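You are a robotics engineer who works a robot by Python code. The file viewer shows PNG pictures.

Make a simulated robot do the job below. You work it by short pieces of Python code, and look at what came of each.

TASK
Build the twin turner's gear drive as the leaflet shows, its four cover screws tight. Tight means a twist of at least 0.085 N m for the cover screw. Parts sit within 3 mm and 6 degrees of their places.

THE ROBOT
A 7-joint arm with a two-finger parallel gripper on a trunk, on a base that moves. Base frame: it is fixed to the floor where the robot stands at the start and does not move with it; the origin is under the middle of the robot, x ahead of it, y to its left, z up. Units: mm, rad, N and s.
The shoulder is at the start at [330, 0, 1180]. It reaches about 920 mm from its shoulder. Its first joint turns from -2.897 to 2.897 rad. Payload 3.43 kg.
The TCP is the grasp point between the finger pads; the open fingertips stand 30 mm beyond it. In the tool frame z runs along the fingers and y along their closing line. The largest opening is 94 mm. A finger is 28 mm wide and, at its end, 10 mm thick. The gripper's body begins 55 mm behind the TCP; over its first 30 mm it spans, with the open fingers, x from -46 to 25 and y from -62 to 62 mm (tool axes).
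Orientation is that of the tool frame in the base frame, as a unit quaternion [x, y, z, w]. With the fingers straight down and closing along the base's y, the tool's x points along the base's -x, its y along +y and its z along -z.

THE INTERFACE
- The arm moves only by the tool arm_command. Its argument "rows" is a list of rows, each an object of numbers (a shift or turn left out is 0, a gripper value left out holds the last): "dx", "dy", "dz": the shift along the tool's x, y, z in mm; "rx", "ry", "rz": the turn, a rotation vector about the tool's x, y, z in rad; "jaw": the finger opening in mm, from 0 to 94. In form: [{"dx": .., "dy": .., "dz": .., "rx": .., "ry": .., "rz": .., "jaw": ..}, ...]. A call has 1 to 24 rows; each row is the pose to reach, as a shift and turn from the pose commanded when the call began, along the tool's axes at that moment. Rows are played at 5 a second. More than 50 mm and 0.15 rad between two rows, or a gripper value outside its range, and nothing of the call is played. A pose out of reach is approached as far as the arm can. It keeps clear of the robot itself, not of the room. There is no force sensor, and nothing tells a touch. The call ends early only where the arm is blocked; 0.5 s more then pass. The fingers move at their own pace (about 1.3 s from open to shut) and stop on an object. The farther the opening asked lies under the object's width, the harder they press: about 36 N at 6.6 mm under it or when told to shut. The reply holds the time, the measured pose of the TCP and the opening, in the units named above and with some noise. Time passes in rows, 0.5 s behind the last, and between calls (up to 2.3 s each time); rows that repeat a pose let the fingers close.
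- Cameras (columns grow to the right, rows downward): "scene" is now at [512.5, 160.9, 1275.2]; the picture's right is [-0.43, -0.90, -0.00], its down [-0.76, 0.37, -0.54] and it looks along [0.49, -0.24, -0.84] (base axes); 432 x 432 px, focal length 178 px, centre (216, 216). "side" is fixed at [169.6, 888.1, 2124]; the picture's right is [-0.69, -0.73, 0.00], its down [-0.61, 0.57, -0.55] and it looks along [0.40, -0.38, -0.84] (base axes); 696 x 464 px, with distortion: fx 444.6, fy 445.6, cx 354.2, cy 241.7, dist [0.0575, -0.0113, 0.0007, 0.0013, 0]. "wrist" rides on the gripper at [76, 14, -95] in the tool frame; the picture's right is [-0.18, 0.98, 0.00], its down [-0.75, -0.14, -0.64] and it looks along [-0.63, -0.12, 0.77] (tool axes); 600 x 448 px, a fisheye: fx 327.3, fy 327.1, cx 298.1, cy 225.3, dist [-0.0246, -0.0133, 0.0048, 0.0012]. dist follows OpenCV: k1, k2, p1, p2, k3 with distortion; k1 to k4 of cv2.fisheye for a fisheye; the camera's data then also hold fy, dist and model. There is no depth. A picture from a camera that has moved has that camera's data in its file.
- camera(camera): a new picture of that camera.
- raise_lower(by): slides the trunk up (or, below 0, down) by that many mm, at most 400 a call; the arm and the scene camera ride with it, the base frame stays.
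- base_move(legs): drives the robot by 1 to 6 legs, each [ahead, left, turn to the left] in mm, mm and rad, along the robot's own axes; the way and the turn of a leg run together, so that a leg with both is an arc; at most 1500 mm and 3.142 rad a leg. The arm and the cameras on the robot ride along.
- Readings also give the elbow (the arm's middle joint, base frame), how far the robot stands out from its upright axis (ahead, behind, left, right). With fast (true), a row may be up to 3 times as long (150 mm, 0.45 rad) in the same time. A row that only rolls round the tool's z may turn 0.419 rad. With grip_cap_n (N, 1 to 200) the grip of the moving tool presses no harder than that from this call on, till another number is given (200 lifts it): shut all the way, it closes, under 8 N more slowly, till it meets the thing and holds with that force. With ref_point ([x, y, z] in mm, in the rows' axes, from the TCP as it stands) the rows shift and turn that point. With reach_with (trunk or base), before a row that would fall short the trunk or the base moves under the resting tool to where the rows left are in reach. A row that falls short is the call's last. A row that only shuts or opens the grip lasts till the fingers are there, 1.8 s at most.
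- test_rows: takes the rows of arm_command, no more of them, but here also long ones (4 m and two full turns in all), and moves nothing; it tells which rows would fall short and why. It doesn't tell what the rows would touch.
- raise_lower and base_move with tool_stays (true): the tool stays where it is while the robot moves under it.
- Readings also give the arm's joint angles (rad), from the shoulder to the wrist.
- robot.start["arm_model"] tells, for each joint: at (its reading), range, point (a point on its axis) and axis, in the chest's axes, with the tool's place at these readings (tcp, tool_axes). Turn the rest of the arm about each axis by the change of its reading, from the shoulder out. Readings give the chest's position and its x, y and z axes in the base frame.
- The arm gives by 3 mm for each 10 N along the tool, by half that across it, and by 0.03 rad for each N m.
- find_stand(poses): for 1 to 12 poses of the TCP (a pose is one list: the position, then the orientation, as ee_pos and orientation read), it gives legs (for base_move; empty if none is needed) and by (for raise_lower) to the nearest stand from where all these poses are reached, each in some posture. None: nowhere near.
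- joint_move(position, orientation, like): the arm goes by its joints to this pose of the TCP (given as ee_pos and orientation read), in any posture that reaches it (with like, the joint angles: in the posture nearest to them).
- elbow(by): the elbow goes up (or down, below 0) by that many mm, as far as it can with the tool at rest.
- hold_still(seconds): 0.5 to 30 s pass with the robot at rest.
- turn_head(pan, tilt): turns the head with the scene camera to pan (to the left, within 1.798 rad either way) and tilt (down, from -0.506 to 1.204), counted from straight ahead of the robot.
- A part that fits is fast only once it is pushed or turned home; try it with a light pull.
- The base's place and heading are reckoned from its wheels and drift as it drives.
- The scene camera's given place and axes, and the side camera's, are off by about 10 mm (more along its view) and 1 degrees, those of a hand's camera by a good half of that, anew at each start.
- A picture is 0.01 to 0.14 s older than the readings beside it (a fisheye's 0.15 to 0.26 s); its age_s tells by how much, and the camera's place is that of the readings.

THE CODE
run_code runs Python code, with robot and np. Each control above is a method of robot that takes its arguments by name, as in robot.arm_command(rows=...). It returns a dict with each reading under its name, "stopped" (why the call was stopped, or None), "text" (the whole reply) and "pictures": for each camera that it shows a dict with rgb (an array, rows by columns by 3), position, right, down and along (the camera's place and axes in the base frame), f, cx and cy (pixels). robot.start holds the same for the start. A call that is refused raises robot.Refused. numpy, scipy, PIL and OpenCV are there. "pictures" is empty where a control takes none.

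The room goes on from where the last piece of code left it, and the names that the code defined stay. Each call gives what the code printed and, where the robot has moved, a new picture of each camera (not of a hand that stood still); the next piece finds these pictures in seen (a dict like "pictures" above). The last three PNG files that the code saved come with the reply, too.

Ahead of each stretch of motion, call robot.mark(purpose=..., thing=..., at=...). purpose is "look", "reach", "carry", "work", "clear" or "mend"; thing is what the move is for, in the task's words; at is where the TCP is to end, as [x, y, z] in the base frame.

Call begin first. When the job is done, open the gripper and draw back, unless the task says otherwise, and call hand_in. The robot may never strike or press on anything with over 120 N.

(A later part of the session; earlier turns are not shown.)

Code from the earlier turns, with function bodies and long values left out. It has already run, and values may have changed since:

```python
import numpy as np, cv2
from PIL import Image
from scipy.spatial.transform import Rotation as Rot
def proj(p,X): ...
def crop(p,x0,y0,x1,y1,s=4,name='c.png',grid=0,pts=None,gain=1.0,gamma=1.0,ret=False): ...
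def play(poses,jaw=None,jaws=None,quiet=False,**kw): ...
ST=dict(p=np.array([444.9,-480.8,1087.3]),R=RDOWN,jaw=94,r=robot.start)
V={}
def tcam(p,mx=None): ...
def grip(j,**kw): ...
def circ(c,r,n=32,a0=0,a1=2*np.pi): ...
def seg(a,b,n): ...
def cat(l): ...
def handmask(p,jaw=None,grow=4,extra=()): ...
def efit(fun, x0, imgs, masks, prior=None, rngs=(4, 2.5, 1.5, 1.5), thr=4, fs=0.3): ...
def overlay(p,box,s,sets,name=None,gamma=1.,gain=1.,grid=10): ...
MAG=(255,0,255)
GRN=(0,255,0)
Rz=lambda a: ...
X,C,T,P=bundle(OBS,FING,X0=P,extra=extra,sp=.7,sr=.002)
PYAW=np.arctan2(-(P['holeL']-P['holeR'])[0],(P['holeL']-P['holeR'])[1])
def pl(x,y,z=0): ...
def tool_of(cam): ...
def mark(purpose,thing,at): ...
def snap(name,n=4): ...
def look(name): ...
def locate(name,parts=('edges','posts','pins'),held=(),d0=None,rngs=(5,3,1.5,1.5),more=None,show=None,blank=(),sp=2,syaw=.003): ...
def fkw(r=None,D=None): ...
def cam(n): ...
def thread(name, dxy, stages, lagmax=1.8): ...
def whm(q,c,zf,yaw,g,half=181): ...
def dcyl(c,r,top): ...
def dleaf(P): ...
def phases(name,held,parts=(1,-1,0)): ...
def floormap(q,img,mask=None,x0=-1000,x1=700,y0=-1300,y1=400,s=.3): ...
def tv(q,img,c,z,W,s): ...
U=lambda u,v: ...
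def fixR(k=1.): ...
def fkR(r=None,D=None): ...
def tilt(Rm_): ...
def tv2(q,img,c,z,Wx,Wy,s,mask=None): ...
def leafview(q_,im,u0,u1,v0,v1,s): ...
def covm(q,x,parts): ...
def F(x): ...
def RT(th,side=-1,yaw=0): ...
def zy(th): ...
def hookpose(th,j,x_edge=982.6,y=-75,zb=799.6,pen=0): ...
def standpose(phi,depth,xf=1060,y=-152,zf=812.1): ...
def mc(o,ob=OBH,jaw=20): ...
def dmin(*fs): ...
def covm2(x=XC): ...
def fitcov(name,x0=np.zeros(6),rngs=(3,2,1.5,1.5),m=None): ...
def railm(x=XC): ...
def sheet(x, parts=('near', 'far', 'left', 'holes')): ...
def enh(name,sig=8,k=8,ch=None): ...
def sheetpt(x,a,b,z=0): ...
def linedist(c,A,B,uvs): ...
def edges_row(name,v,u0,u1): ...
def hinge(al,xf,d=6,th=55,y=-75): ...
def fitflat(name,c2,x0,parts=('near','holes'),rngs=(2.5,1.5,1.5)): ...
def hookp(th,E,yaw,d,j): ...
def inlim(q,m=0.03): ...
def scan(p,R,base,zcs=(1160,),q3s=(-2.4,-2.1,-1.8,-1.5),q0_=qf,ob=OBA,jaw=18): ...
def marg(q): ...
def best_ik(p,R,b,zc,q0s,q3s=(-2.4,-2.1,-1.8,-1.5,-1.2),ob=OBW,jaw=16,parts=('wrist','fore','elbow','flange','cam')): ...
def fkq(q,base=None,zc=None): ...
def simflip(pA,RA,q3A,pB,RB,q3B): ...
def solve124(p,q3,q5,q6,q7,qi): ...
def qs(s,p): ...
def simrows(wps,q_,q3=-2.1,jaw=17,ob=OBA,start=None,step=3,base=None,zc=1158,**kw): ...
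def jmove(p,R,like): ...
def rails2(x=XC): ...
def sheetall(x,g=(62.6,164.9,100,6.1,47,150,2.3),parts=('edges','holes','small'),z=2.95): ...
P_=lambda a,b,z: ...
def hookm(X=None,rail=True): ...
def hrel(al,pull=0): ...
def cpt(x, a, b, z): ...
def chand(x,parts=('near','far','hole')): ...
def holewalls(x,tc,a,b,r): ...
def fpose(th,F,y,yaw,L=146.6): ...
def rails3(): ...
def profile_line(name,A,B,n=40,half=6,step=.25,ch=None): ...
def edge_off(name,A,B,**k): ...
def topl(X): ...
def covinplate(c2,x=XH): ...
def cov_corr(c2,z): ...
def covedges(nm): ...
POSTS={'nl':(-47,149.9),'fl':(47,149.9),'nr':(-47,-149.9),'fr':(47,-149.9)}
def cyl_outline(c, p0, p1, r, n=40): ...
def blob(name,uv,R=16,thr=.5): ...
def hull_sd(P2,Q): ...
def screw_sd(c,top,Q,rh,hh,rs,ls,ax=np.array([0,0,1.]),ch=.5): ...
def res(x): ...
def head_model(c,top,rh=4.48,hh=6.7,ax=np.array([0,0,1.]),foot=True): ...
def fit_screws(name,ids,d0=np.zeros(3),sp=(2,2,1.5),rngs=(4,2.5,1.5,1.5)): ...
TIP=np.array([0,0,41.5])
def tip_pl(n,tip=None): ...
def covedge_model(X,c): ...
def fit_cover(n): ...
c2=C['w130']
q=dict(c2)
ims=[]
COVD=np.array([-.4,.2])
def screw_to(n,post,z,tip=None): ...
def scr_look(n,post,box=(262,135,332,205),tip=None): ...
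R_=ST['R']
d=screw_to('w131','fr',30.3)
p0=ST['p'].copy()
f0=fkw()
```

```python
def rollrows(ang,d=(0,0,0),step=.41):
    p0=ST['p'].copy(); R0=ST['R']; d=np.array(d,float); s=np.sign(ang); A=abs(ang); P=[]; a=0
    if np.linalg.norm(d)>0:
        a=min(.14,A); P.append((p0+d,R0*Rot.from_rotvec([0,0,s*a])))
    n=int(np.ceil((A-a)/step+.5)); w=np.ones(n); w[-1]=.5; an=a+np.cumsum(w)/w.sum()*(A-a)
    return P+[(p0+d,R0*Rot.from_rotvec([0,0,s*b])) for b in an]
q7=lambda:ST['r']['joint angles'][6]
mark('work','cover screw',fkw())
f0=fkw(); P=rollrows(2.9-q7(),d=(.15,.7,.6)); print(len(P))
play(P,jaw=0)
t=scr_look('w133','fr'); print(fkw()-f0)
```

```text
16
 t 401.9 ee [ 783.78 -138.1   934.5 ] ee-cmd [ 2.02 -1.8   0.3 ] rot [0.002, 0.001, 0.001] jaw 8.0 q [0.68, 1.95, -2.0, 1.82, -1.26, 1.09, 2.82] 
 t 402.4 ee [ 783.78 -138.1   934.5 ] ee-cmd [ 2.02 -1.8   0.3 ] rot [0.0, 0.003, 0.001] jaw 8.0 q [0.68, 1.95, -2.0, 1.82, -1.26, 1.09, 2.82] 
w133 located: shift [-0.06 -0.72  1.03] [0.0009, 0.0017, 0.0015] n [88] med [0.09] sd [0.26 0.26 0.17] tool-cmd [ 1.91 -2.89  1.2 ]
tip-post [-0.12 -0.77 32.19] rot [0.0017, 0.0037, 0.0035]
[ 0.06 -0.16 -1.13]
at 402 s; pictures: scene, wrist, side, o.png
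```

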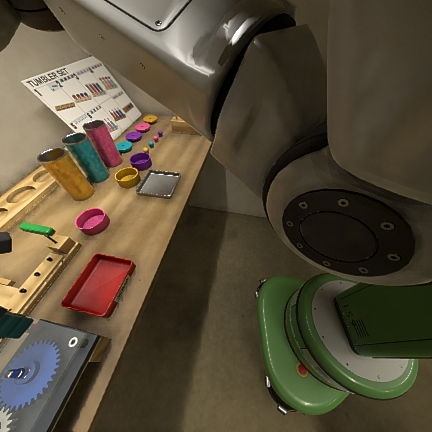

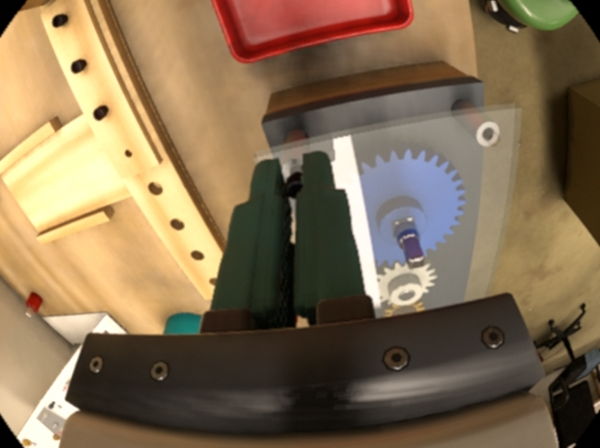

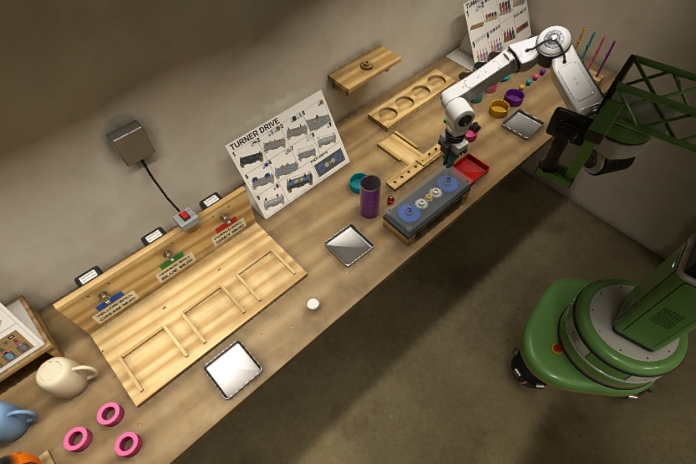

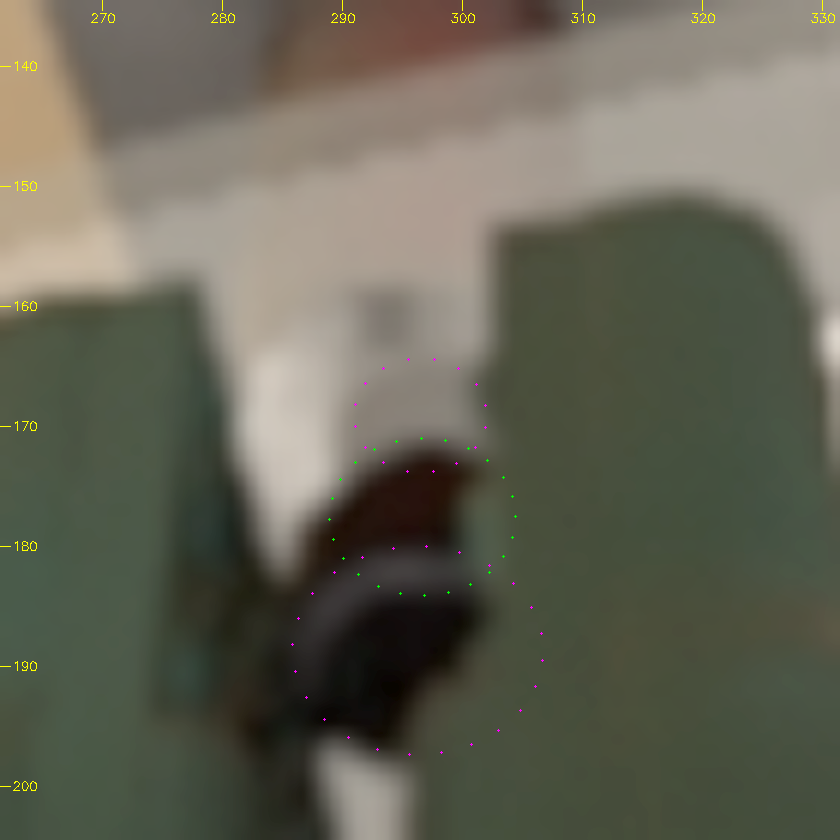

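```python
p0=ST['p'].copy(); P=[(p0,ST['R'])]+rollrows(-5.65,d=(0,-.95,1.5)); print(len(P))
play(P,jaw=16)
look('w134'); locate('w134',('edges','posts'),sp=2,syaw=.004,rngs=(3,2,1.5,1.5))
def head_on_post(n,post,z0,show=True,free=False):
    c2=C[n]; b=pl(*POSTS[post],0)
    def f(x): return [(c2,*head_model(c2,b+[x[1],x[2],x[0]],foot=False,hh=4.5,rh=4.35))]
    x,info=efit(f,np.array([z0,0,0.]),[V[n]['f32']],[handmask(V[n],grow=2)],prior=lambda x:(x-[z0,0,0])/[3,1.5 if free else .05,1.5 if free else .05],rngs=(4,2.5,1.5,1.5))
    tp,tR=tool_of(c2); print('head top z',np.round(x,2),info['n'],info['med'],'tool-post',np.round(topl(tp)[0]-np.r_[POSTS[post],30.9],2))
    if show: overlay(c2,(262,140,332,210),12,[(proj(c2,f(x)[0][1]),MAG),(proj(c2,circ(b+[0,0,38.3],4.35,24)[0]),GRN)],name='o.png',grid=10,gamma=.7)
    return x
head_on_post('w134','fr',48.4)
```

```text
16
 t 406.6 ee [ 785.14 -136.98  934.6 ] ee-cmd [ 3.39  0.27 -1.1 ] rot [0.001, 0.007, 0.002] jaw 16.3 q [0.76, 1.68, -1.73, 1.8, -1.49, 1.4, -2.77] 
 t 407.1 ee [ 785.44 -137.    934.4 ] ee-cmd [ 3.69  0.26 -1.3 ] rot [0.001, 0.009, 0.0] jaw 16.3 q [0.76, 1.68, -1.73, 1.8, -1.49, 1.4, -2.77] 
w134 located: shift [-0.35 -1.53  0.92] [0.0017, -0.0002, -0.0004] n [169] med [0.09] sd [0.2  0.08 0.13] tool-cmd [ 2.31 -2.49 -0.17]
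head top z [48.52  0.02 -0.04] [20] [0.44] tool-post [ 0.44 -1.38 42.92]
at 407 s; pictures: scene, wrist, side, o.png
```

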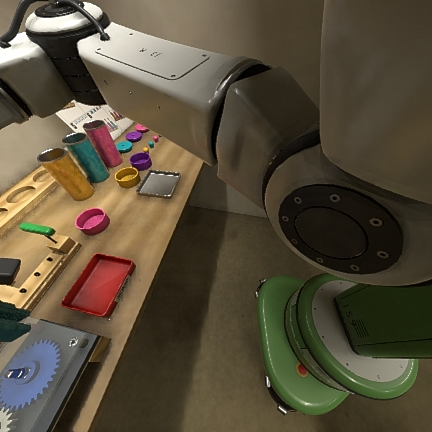

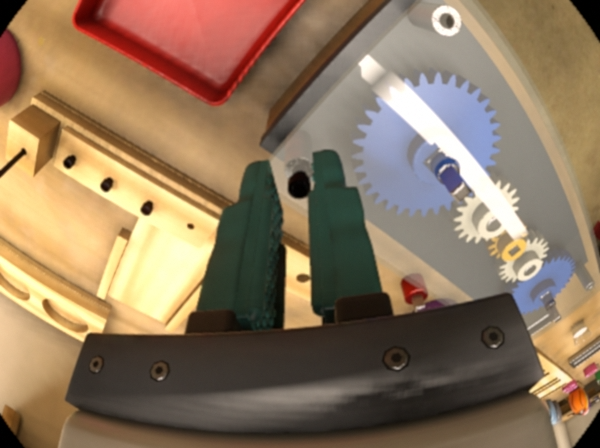

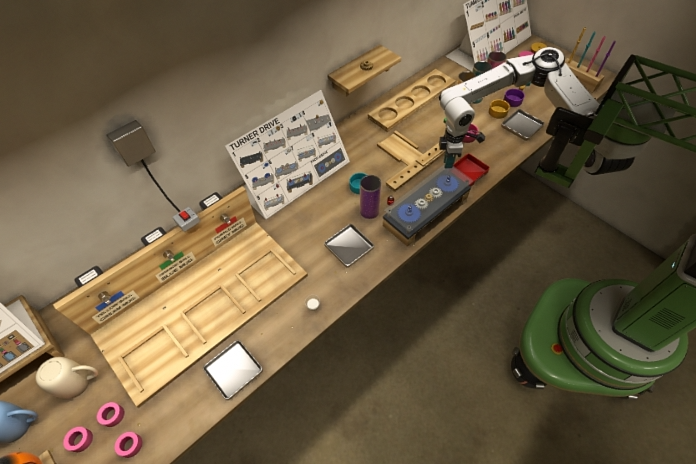

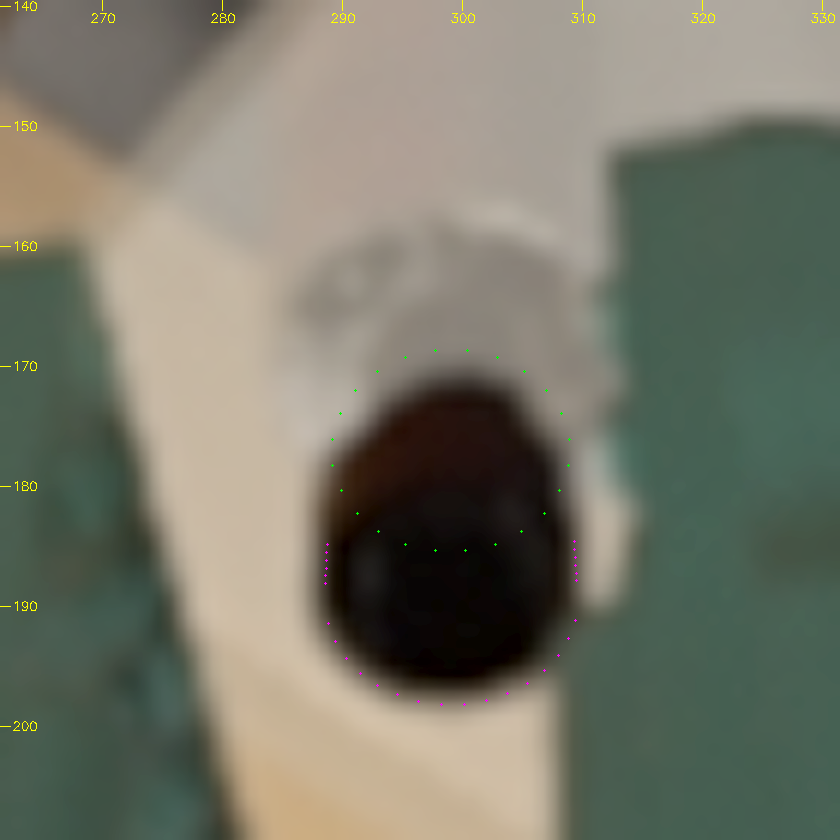

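```python
def stroke(d,ang=None):
    ang=2.9-q7() if ang is None else ang
    p1=ST['p']+np.array(d,float); R0=ST['R']; P=[(p1,R0),(p1,R0)]; J=[ST['jaw'],0]
    n=int(np.ceil(ang/.41+.5)); w=np.ones(n); w[-1]=.5
    P+=[(p1,R0*Rot.from_rotvec([0,0,a])) for a in np.cumsum(w)/w.sum()*ang]; J+=[0]*n
    return play(P,jaws=J)
def unwind(d=(0,0,0),ang=-5.65,jaw=16):
    return play([(ST['p'].copy(),ST['R'])]+rollrows(ang,d=d),jaw=jaw)
def tool_post(n,post):
    look(n); locate(n,('edges','posts'),sp=2,syaw=.004,rngs=(3,2,1.5,1.5)); tp,tR=tool_of(C[n]); t=topl(tp)[0]-np.r_[POSTS[post],30.9]
    print('tips-post',np.round(t,2),'rot',np.round((Rot.from_matrix(tR)*ST['R'].inv()).as_rotvec(),4).tolist()); return t
stroke((-.4,1.2,-.3))
t=tool_post('w135','fr')
```

```text
t 411.2 ee [ 783.69 -136.1   933.5 ] ee-cmd [ 2.33 -0.04 -1.9 ] rot [0.002, 0.007, -0.002] jaw 8.6 q [0.68, 1.95, -2.01, 1.81, -1.26, 1.08, 2.84] 
 t 411.7 ee [ 783.69 -136.1   933.5 ] ee-cmd [ 2.33 -0.04 -1.9 ] rot [0.003, 0.005, -0.002] jaw 8.5 q [0.68, 1.95, -2.01, 1.81, -1.26, 1.08, 2.84] 
w135 located: shift [ 0.63 -0.8   0.45] [-0.0001, 0.0007, -0.0007] n [92] med [0.11] sd [0.26 0.25 0.16] tool-cmd [ 2.58 -2.16 -1.53]
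tips-post [ 0.28  0.15 41.27] rot [0.0024, 0.0077, 0.0012]
at 412 s; pictures: scene, wrist, side
```

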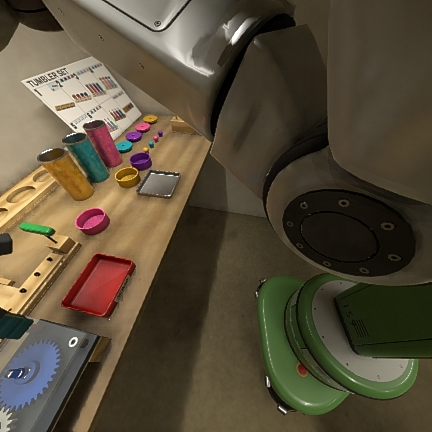

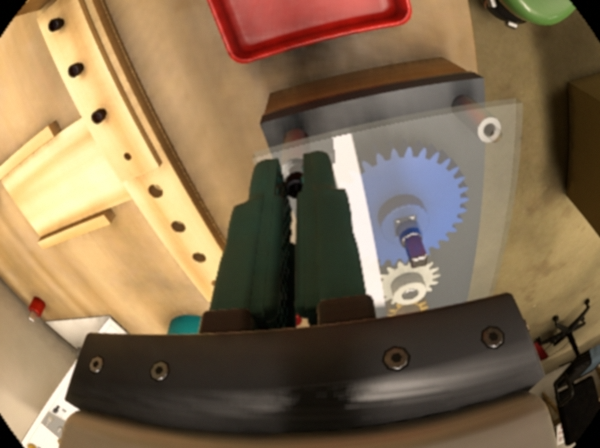

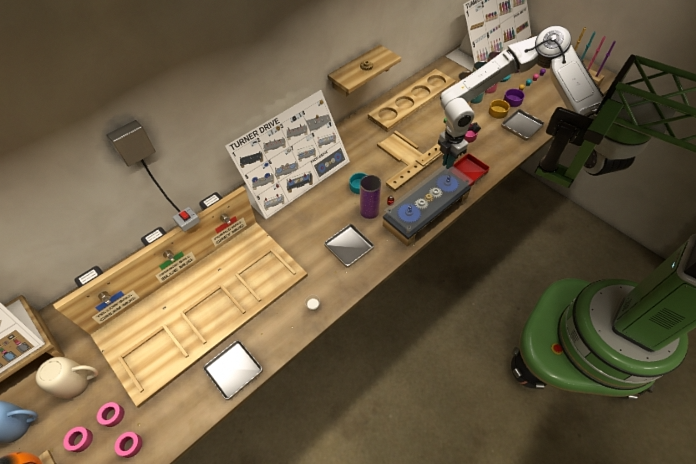

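```python
unwind(d=(0,0,-1.1))
look('w136'); locate('w136',('edges','posts'),sp=2,syaw=.004,rngs=(3,2,1.5,1.5)); head_on_post('w136','fr',47.2)
```

```text
t 415.8 ee [ 784.02 -135.51  932.4 ] ee-cmd [ 2.67  0.54 -1.9 ] rot [0.001, 0.003, 0.0] jaw 15.5 q [0.75, 1.68, -1.73, 1.8, -1.5, 1.39, -2.74] 
 t 416.3 ee [ 783.92 -135.61  932.8 ] ee-cmd [ 2.56  0.44 -1.5 ] rot [0.0, 0.004, -0.002] jaw 15.5 q [0.75, 1.68, -1.73, 1.8, -1.5, 1.39, -2.74] 
w136 located: shift [-0.42 -1.21  0.05] [0.0011, -0.0012, 0.0007] n [162] med [0.08] sd [0.19 0.07 0.12] tool-cmd [ 1.44 -1.79 -1.32]
head top z [47.74  0.05 -0.07] [22] [0.31] tool-post [-0.86  0.5  40.38]
at 416 s; pictures: scene, wrist, side, o.png
```

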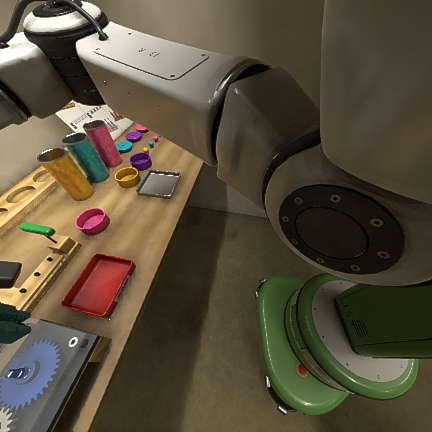

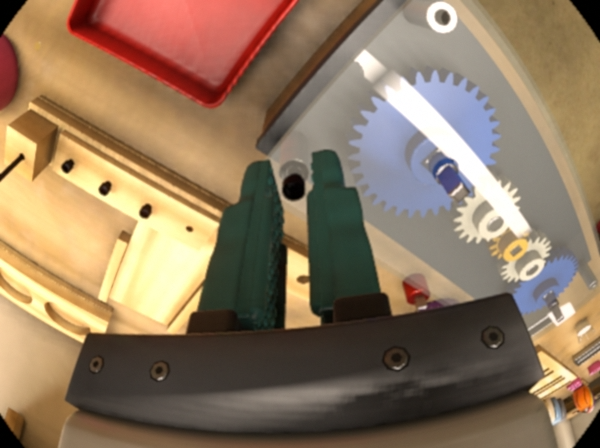

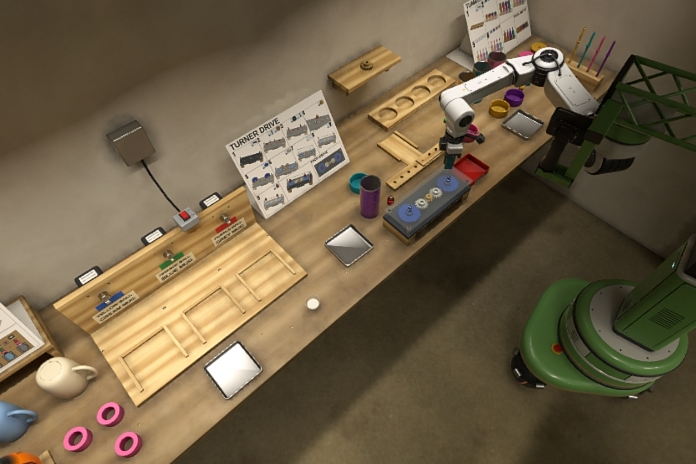

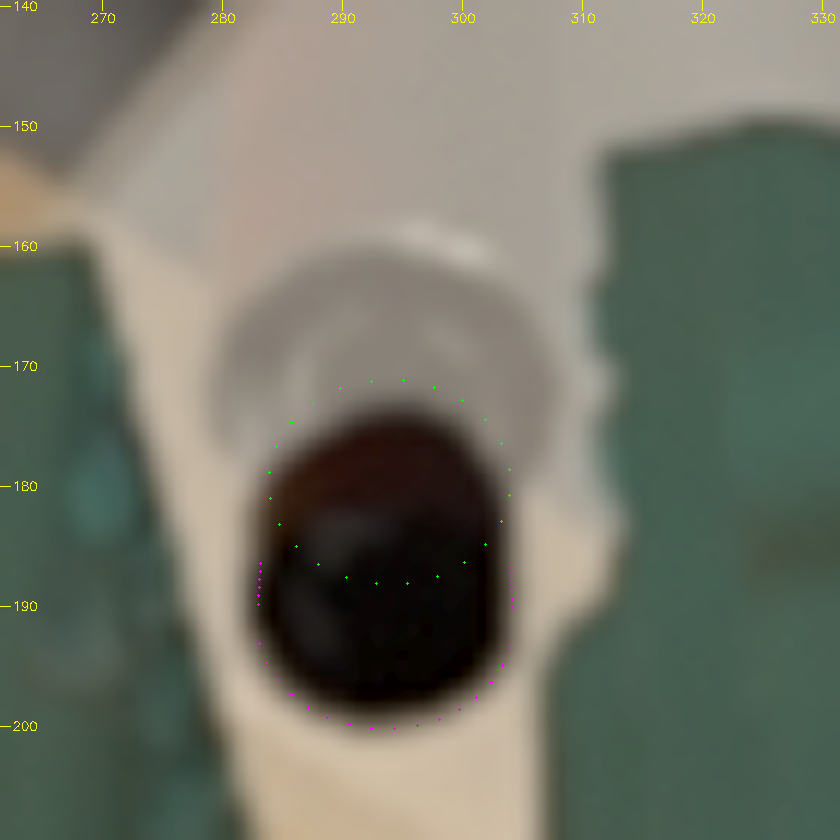

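```python
stroke((.7,-.4,0)); t=tool_post('w137','fr')
unwind(); look('w138'); locate('w138',('edges','posts'),sp=2,syaw=.004,rngs=(3,2,1.5,1.5)); head_on_post('w138','fr',47,show=False)
def centre_d(n,post,z=40.2,dead=.5):
    t=topl(tool_of(C[n])[0])[0]-np.r_[POSTS[post],30.9+z]; d=-t*.8; d[np.abs(t)<dead]=0; return Rz(PYAW)@d
d=centre_d('w138','fr'); print(d)
stroke(d); t=tool_post('w139','fr')
unwind(); look('w140'); locate('w140',('edges','posts'),sp=2,syaw=.004,rngs=(3,2,1.5,1.5)); head_on_post('w140','fr',46.2)
```

```text
t 420.5 ee [ 783.79 -137.81  932.1 ] ee-cmd [ 1.74 -1.35 -2.2 ] rot [0.003, 0.008, -0.003] jaw 8.7 q [0.69, 1.94, -1.99, 1.81, -1.27, 1.1, 2.83] 
 t 421.0 ee [ 783.79 -137.81  932.1 ] ee-cmd [ 1.74 -1.35 -2.2 ] rot [0.003, 0.008, -0.006] jaw 8.7 q [0.69, 1.94, -1.99, 1.81, -1.27, 1.1, 2.83] 
w137 located: shift [0.39 0.09 0.27] [0.0009, 0.0017, -0.0] n [89] med [0.1] sd [0.27 0.26 0.17] tool-cmd [ 1.86 -2.55 -1.92]
tips-post [ 0.28 -0.65 39.77] rot [0.0055, 0.0087, -0.0013]
 t 425.0 ee [ 783.39 -136.08  932.9 ] ee-cmd [ 1.33  0.37 -1.4 ] rot [-0.001, 0.002, 0.001] jaw 15.5 q [0.75, 1.68, -1.72, 1.8, -1.5, 1.4, -2.75] 
 t 425.5 ee [ 783.39 -135.98  933.  ] ee-cmd [ 1.34  0.47 -1.3 ] rot [0.001, 0.003, -0.003] jaw 15.5 q [0.75, 1.68, -1.72, 1.8, -1.5, 1.4, -2.75] 
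w138 located: shift [ 0.18 -1.14  1.03] [0.003, -0.0018, 0.0005] n [162] med [0.08] sd [0.19 0.07 0.12] tool-cmd [ 1.74 -1.43 -0.24]
head top z [46.85  0.03 -0.05] [25] [0.14] tool-post [ 0.14  0.47 41.45]
[ 0.  0. -1.]
 t 429.7 ee [ 783.11 -137.57  933.1 ] ee-cmd [ 1.05 -1.11 -0.19] rot [0.0, -0.0, 0.002] jaw 8.6 q [0.69, 1.92, -1.97, 1.81, -1.3, 1.12, 2.85] 
 t 430.2 ee [ 783.01 -137.56  933.1 ] ee-cmd [ 0.95 -1.11 -0.19] rot [0.002, 0.001, 0.003] jaw 8.6 q [0.7, 1.91, -1.97, 1.81, -1.3, 1.12, 2.85] 
w139 located: shift [ 0.92  0.18 -0.09] [-0.0005, 0.0008, -0.0018] n [87] med [0.12] sd [0.27 0.26 0.18] tool-cmd [ 1.71 -2.27 -0.53]
tips-post [ 0.12 -0.37 40.16] rot [0.0013, 0.0023, 0.0041]
 t 434.2 ee [ 785.42 -137.39  931.7 ] ee-cmd [ 3.36 -0.94 -1.59] rot [-0.001, 0.002, 0.003] jaw 16.3 q [0.75, 1.68, -1.73, 1.8, -1.5, 1.39, -2.76] 
 t 434.7 ee [ 785.32 -137.29  931.6 ] ee-cmd [ 3.27 -0.84 -1.69] rot [0.002, 0.001, 0.0] jaw 16.3 q [0.75, 1.68, -1.73, 1.8, -1.5, 1.39, -2.75] 
w140 located: shift [-0.   -0.66  0.39] [0.0015, 0.0003, -0.0016] n [162] med [0.08] sd [0.18 0.06 0.11] tool-cmd [ 2.69 -2.39 -0.85]
head top z [46.01  0.01 -0.02] [23] [0.47] tool-post [ 1.11 -0.47 39.84]
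at 435 s; pictures: scene, wrist, side, o.png
```

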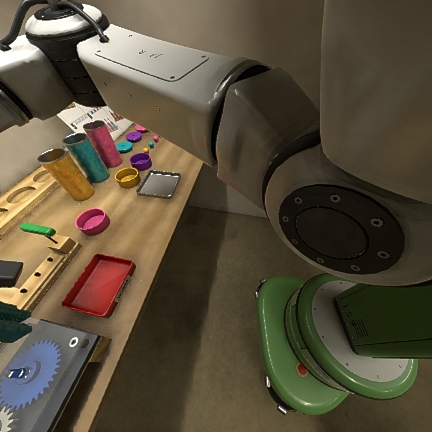

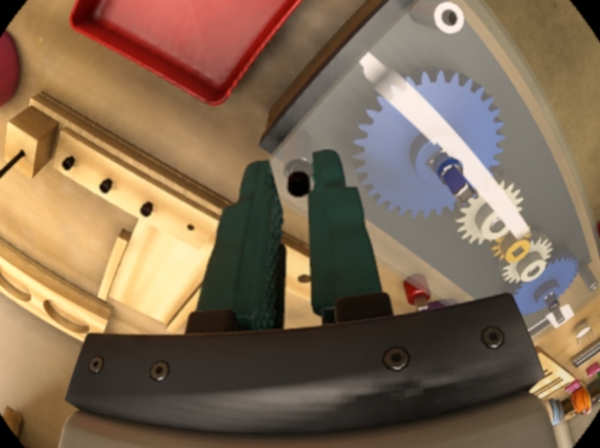

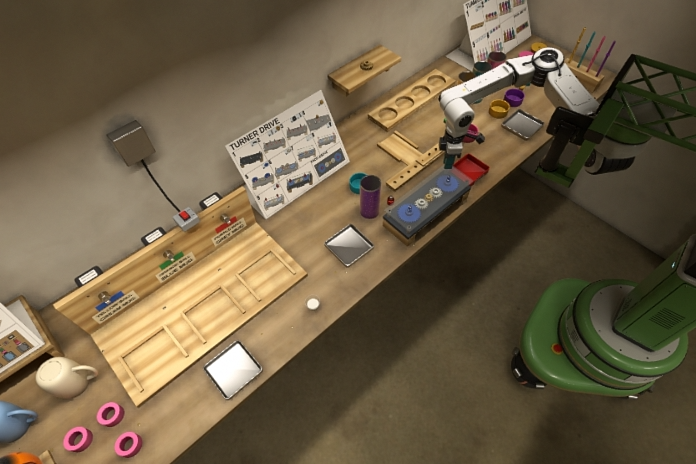

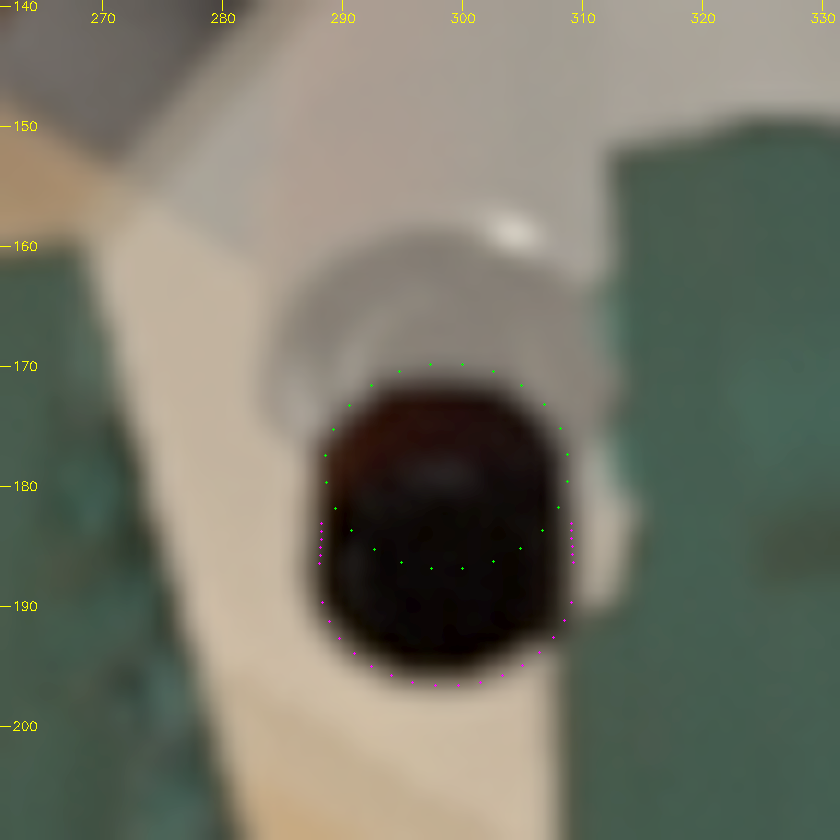

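```python
def springback(n,post):
    # pictures before and after opening: the wrist's twist tells the torque that was on the screw
    t=tool_post(n+'a',post); qa=np.array(ST['r']['joint angles']); grip(16); t=tool_post(n+'b',post); qb=np.array(ST['r']['joint angles'])
    Ra,Rb=tool_of(C[n+'a'])[1],tool_of(C[n+'b'])[1]; dv=Rot.from_matrix(Ra.T@Rb).as_rotvec()
    print('spring-back about tool',np.round(dv,4).tolist(),'-> N m %.3f'%(dv[2]/.03),'dq',np.round(qb-qa,3).tolist())
d=centre_d('w140','fr'); print(d)
stroke(d); springback('w141','fr'); head_on_post('w141b','fr',45.2)
```

```text
[-0.89  0.01  0.  ]
 t 439.1 ee [ 783.47 -136.38  930.3 ] ee-cmd [ 2.3   0.05 -2.99] rot [0.0, -0.0, -0.007] jaw 8.5 q [0.69, 1.92, -1.98, 1.81, -1.29, 1.11, 2.86] 
 t 439.6 ee [ 783.47 -136.38  930.3 ] ee-cmd [ 2.3   0.05 -2.99] rot [0.0, -0.0, -0.008] jaw 8.5 q [0.69, 1.92, -1.98, 1.81, -1.29, 1.11, 2.86] 
w141a located: shift [0.28 0.01 1.79] [0.0005, 0.0013, 0.0019] n [87] med [0.1] sd [0.26 0.26 0.17] tool-cmd [ 2.46 -2.31 -1.15]
tips-post [-0.01 -0.39 39.54] rot [-0.0035, 0.0012, -0.0071]
 t 440.3 ee [ 784.   -135.81  932.1 ] ee-cmd [ 2.84  0.63 -1.19] rot [0.006, 0.002, 0.0] jaw 15.7 q [0.69, 1.92, -1.98, 1.81, -1.29, 1.11, 2.85] 
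 t 440.8 ee [ 784.18 -136.32  932.1 ] ee-cmd [ 3.01  0.12 -1.19] rot [0.006, 0.002, -0.001] jaw 15.7 q [0.69, 1.92, -1.98, 1.81, -1.29, 1.11, 2.85] 
w141b located: shift [ 0.19 -0.23  0.04] [-0.0001, 0.0011, 0.0003] n [103] med [0.14] sd [0.23 0.21 0.15] tool-cmd [ 2.53 -1.47 -1.46]
tips-post [ 0.04  0.44 39.23] rot [0.0057, 0.0032, 0.0001]
spring-back about tool [-0.003, -0.0089, -0.0071] -> N m -0.238 dq [0.004, -0.005, 0.003, 0.0, 0.001, -0.004, -0.012]
head top z [44.97  0.03 -0.02] [25] [0.64] tool-post [ 0.04  0.44 39.23]
at 441 s; pictures: scene, wrist, side, o.png
```

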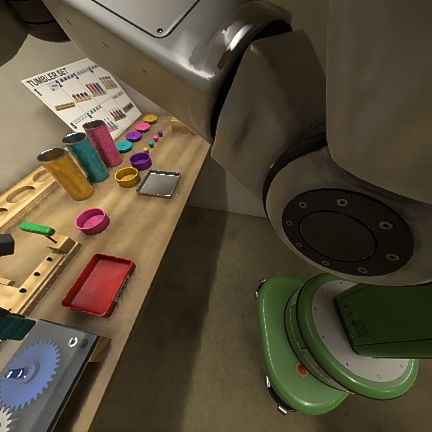

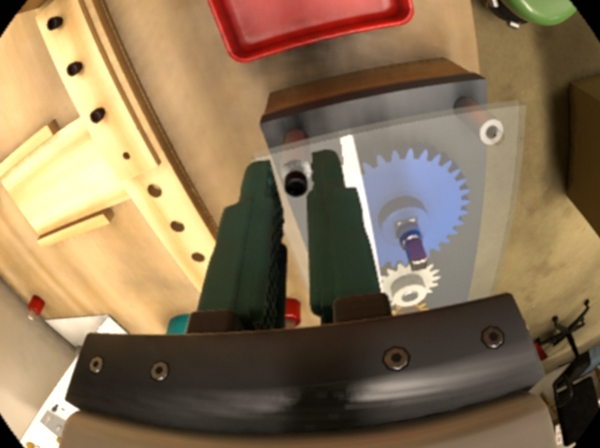

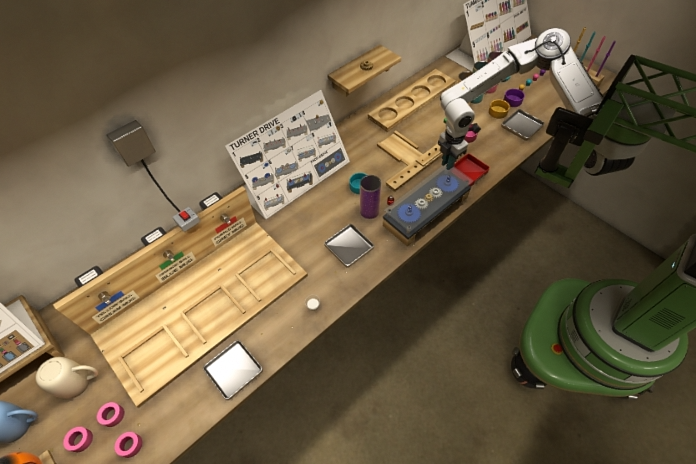

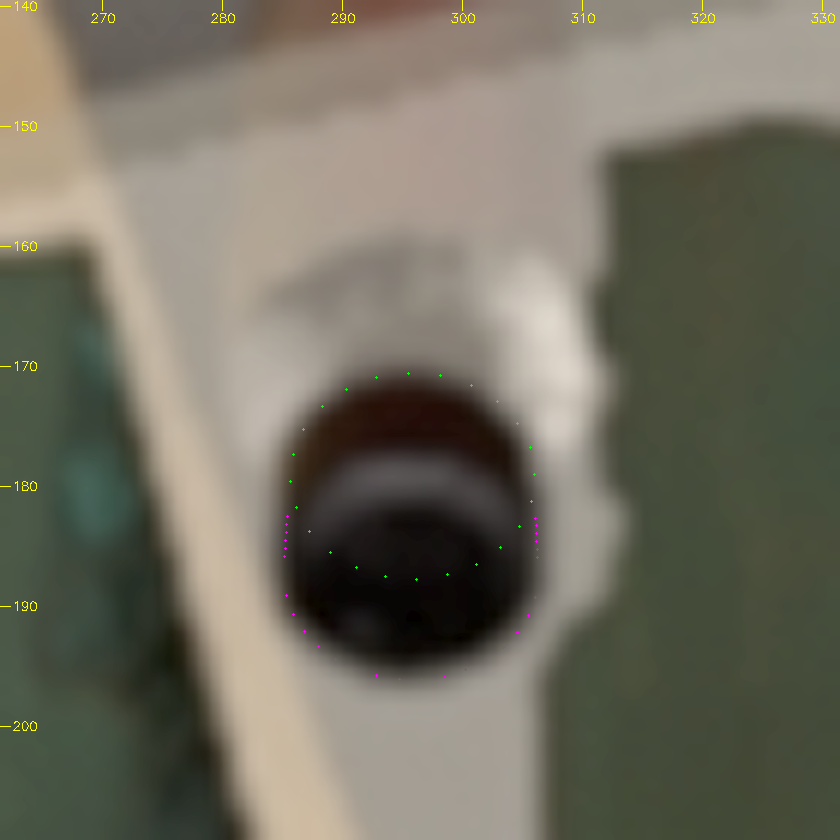

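```python
unwind(d=(0,0,.7)); look('w142'); locate('w142',('edges','posts'),sp=2,syaw=.004,rngs=(3,2,1.5,1.5)); head_on_post('w142','fr',45,show=False)
def stroke_slow(d,ang=None,tail=(.2,.1,.05,.03,.02)):
    ang=2.85-q7() if ang is None else ang; A=ang-sum(tail)
    p1=ST['p']+np.array(d,float); R0=ST['R']; P=[(p1,R0),(p1,R0)]; J=[ST['jaw'],0]
    n=int(np.ceil(A/.41)); an=np.cumsum(np.r_[np.ones(n)*A/n,tail])
    P+=[(p1,R0*Rot.from_rotvec([0,0,a])) for a in an]; J+=[0]*len(an)
    return play(P,jaws=J)
d=centre_d('w142','fr',z=40.); print(d)
stroke_slow(d); springback('w143','fr'); head_on_post('w143b','fr',45.)
```

```text
t 444.5 ee [ 782.8  -135.95  931.9 ] ee-cmd [ 1.63  0.49 -2.09] rot [0.006, 0.002, 0.004] jaw 15.7 q [0.76, 1.67, -1.72, 1.81, -1.5, 1.4, -2.75] 
 t 445.0 ee [ 782.7  -135.94  931.8 ] ee-cmd [ 1.53  0.5  -2.19] rot [0.005, 0.004, -0.0] jaw 15.7 q [0.76, 1.67, -1.72, 1.8, -1.5, 1.4, -2.75] 
w142 located: shift [ 0.78 -0.97  0.72] [0.0012, -0.0015, 0.0011] n [166] med [0.08] sd [0.18 0.07 0.12] tool-cmd [ 2.05 -1.51 -0.6 ]
head top z [44.98  0.01 -0.02] [26] [0.43] tool-post [-0.44  0.4  40.79]
[ 0.    0.   -0.63]
 t 449.7 ee [ 783.09 -136.06  931.6 ] ee-cmd [ 1.92  0.38 -1.76] rot [0.003, 0.003, 0.0] jaw 8.5 q [0.7, 1.89, -1.95, 1.81, -1.31, 1.14, 2.8] 
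 t 450.2 ee [ 783.09 -136.06  931.6 ] ee-cmd [ 1.92  0.38 -1.76] rot [0.006, 0.005, 0.0] jaw 8.5 q [0.7, 1.89, -1.95, 1.81, -1.31, 1.14, 2.8] 
w143a located: shift [ 0.82 -0.59  1.27] [0.0001, 0.0004, 0.0014] n [89] med [0.12] sd [0.26 0.26 0.17] tool-cmd [ 2.77 -1.78 -0.36]
tips-post [ 0.29  0.14 40.4 ] rot [0.0064, 0.007, 0.0005]
 t 450.9 ee [ 784.68 -138.05  931.  ] ee-cmd [ 3.51 -1.61 -2.36] rot [0.006, 0.005, -0.003] jaw 16.5 q [0.7, 1.89, -1.95, 1.81, -1.32, 1.14, 2.8] 
 t 451.4 ee [ 784.58 -138.05  931.1 ] ee-cmd [ 3.41 -1.61 -2.26] rot [0.003, 0.005, 0.0] jaw 16.5 q [0.7, 1.89, -1.95, 1.81, -1.32, 1.14, 2.8] 
w143b located: shift [ 0.17 -0.3   0.86] [0.0012, 0.0006, -0.0019] n [103] med [0.11] sd [0.22 0.19 0.15] tool-cmd [ 3.14 -2.68 -1.68]
tips-post [ 0.67 -0.76 39.08] rot [0.0056, 0.0065, -0.0005]
spring-back about tool [0.0005, 0.0008, 0.001] -> N m 0.033 dq [0.0, -0.002, -0.002, 0.0, -0.002, -0.002, -0.002]
head top z [44.42  0.01 -0.01] [24] [0.47] tool-post [ 0.67 -0.76 39.08]
at 451 s; pictures: scene, wrist, side, o.png
```

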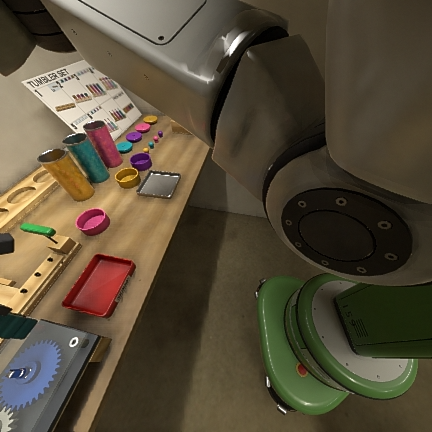

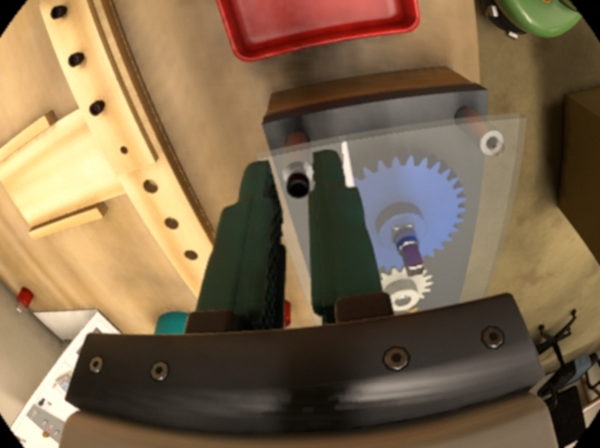

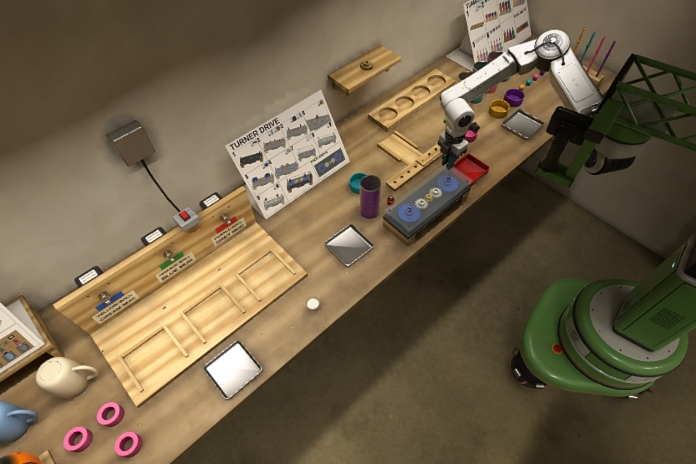

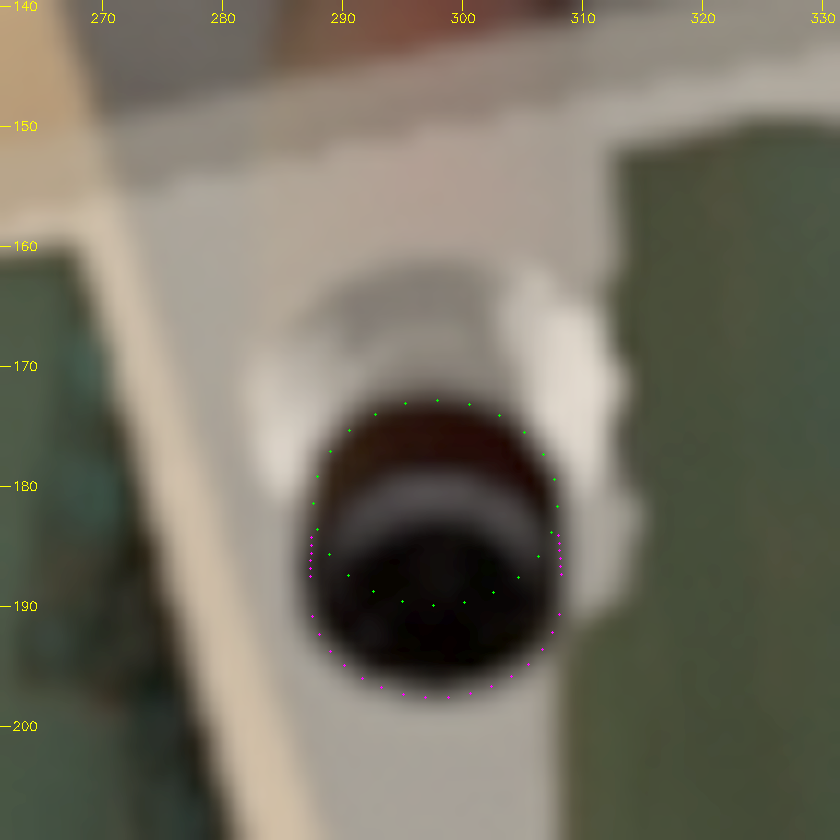

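```python
unwind(d=(0,0,.5)); look('w144'); locate('w144',('edges','posts'),sp=2,syaw=.004,rngs=(3,2,1.5,1.5)); head_on_post('w144','fr',44.4,show=False)
d=centre_d('w144','fr',z=39.7); print(d)
stroke_slow(d); springback('w145','fr'); head_on_post('w145b','fr',44.)
```

```text
t 455.1 ee [ 782.63 -137.04  933.  ] ee-cmd [ 1.47 -0.6  -0.86] rot [0.0, 0.009, 0.002] jaw 16.5 q [0.76, 1.67, -1.73, 1.8, -1.5, 1.4, -2.8] 
 t 455.6 ee [ 782.93 -137.06  932.7 ] ee-cmd [ 1.77 -0.62 -1.16] rot [0.0, 0.004, -0.002] jaw 16.5 q [0.75, 1.67, -1.73, 1.8, -1.5, 1.4, -2.8] 
w144 located: shift [ 0.32 -0.62  0.72] [0.0016, -0.0014, -0.0003] n [177] med [0.09] sd [0.18 0.06 0.12] tool-cmd [ 1.9  -2.01 -0.14]
head top z [44.36  0.02 -0.03] [28] [0.21] tool-post [-0.58 -0.1  41.12]
[ 0.47 -0.01 -1.13]
 t 460.3 ee [ 783.83 -135.3   931.4 ] ee-cmd [ 2.2   1.14 -1.33] rot [0.004, 0.004, 0.003] jaw 8.6 q [0.7, 1.86, -1.93, 1.81, -1.34, 1.16, 2.81] 
 t 460.8 ee [ 783.83 -135.3   931.4 ] ee-cmd [ 2.2   1.14 -1.33] rot [0.004, 0.004, 0.0] jaw 8.7 q [0.7, 1.86, -1.93, 1.81, -1.34, 1.16, 2.82] 
w145a located: shift [ 0.57 -0.89  0.83] [0.0003, 0.0018, 0.0006] n [84] med [0.13] sd [0.28 0.27 0.18] tool-cmd [ 2.37 -0.91 -0.42]
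tips-post [ 0.34  1.01 39.71] rot [0.0046, 0.0054, 0.0023]
 t 461.7 ee [ 784.72 -135.55  931.4 ] ee-cmd [ 3.09  0.89 -1.33] rot [0.004, 0.004, -0.001] jaw 15.8 q [0.7, 1.86, -1.93, 1.8, -1.34, 1.16, 2.82] 
 t 462.2 ee [ 784.63 -135.45  931.4 ] ee-cmd [ 2.99  1.   -1.33] rot [0.003, 0.003, 0.0] jaw 15.8 q [0.7, 1.86, -1.93, 1.8, -1.34, 1.16, 2.82] 
w145b located: shift [ 0.43 -0.94  0.88] [0.0002, 0.0018, 0.0002] n [98] med [0.13] sd [0.23 0.2  0.17] tool-cmd [ 2.86 -1.15 -0.27]
tips-post [ 0.84  0.77 39.85] rot [0.0044, 0.0055, 0.0019]
spring-back about tool [-0.0001, 0.0001, 0.0004] -> N m 0.014 dq [0.0, 0.0, 0.0, -0.001, 0.0, 0.0, -0.002]
head top z [44.41  0.03 -0.01] [25] [0.61] tool-post [ 0.84  0.77 39.85]
at 462 s; pictures: scene, wrist, side, o.png
```

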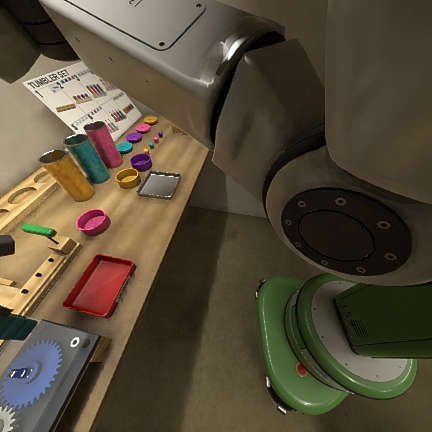

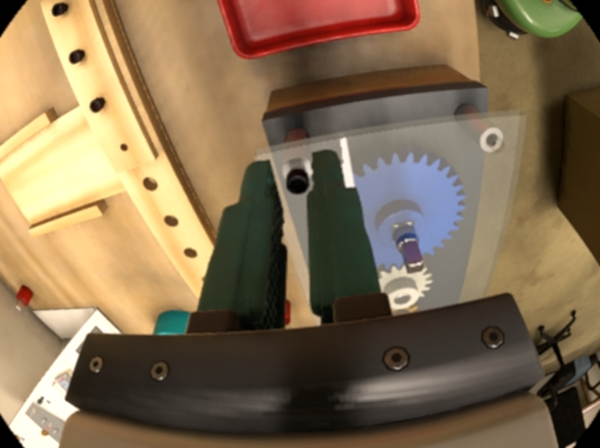

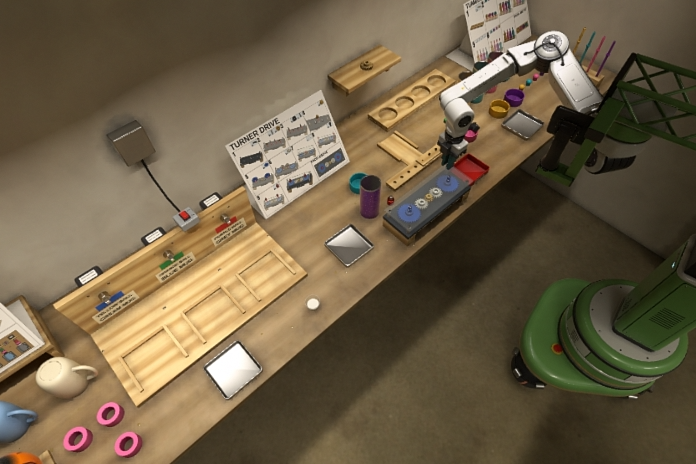

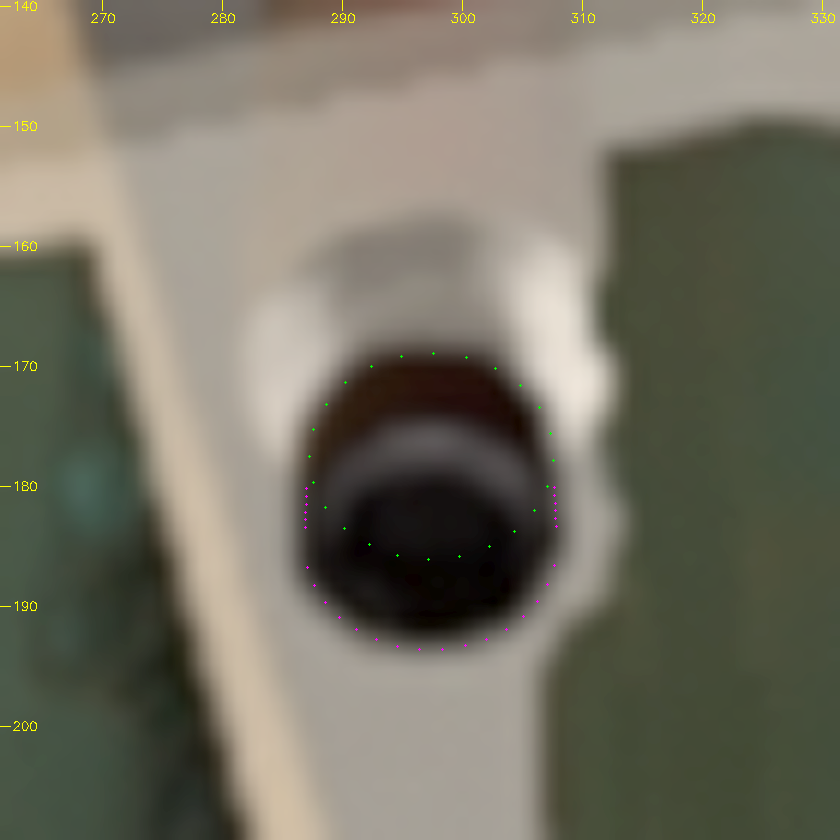

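```python
K0=np.array([908,-310,900.]); cand=[]
for n in V:
    if not n.startswith('w'): continue
    try: c=cam(n)
    except Exception: continue
    P=np.array([[863,-310,915],[953,-310,915],[908,-310,915.]]); uv=proj(c,P); v=P-c['position']
    if (v@c['along']>0).all() and (uv[:,0]>5).all() and (uv[:,0]<595).all() and (uv[:,1]>5).all() and (uv[:,1]<330).all() and not any(200<u<390 and w>145 for u,w in uv): cand.append((round(np.linalg.norm(v[2])),n,np.round(uv[2]).tolist()))
print(sorted(cand))
ims=[np.array(crop(V['w125'],0,105,150,255,s=6,grid=10,ret=True)),np.array(crop(V['w129'],0,150,100,330,s=5,grid=10,ret=True))]
Image.fromarray(np.hstack(ims)).save('o.png')
```

```text
[(240, 'w125', [58.0, 200.0]), (376, 'w38', [125.0, 310.0]), (377, 'w37', [127.0, 309.0]), (377, 'w39', [125.0, 310.0]), (377, 'w40', [125.0, 307.0]), (377, 'w41', [126.0, 307.0]), (379, 'w46', [126.0, 288.0]), (379, 'w47', [126.0, 290.0]), (379, 'w48', [126.0, 291.0]), (381, 'w43', [126.0, 287.0]), (381, 'w44', [126.0, 286.0]), (381, 'w45', [126.0, 288.0]), (384, 'w42', [127.0, 286.0]), (408, 'w34', [160.0, 258.0]), (459, 'w1', [95.0, 309.0]), (485, 'w16', [51.0, 306.0]), (505, 'w29', [66.0, 283.0]), (518, 'w17', [34.0, 307.0])]
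at 462 s; pictures: o.png
```

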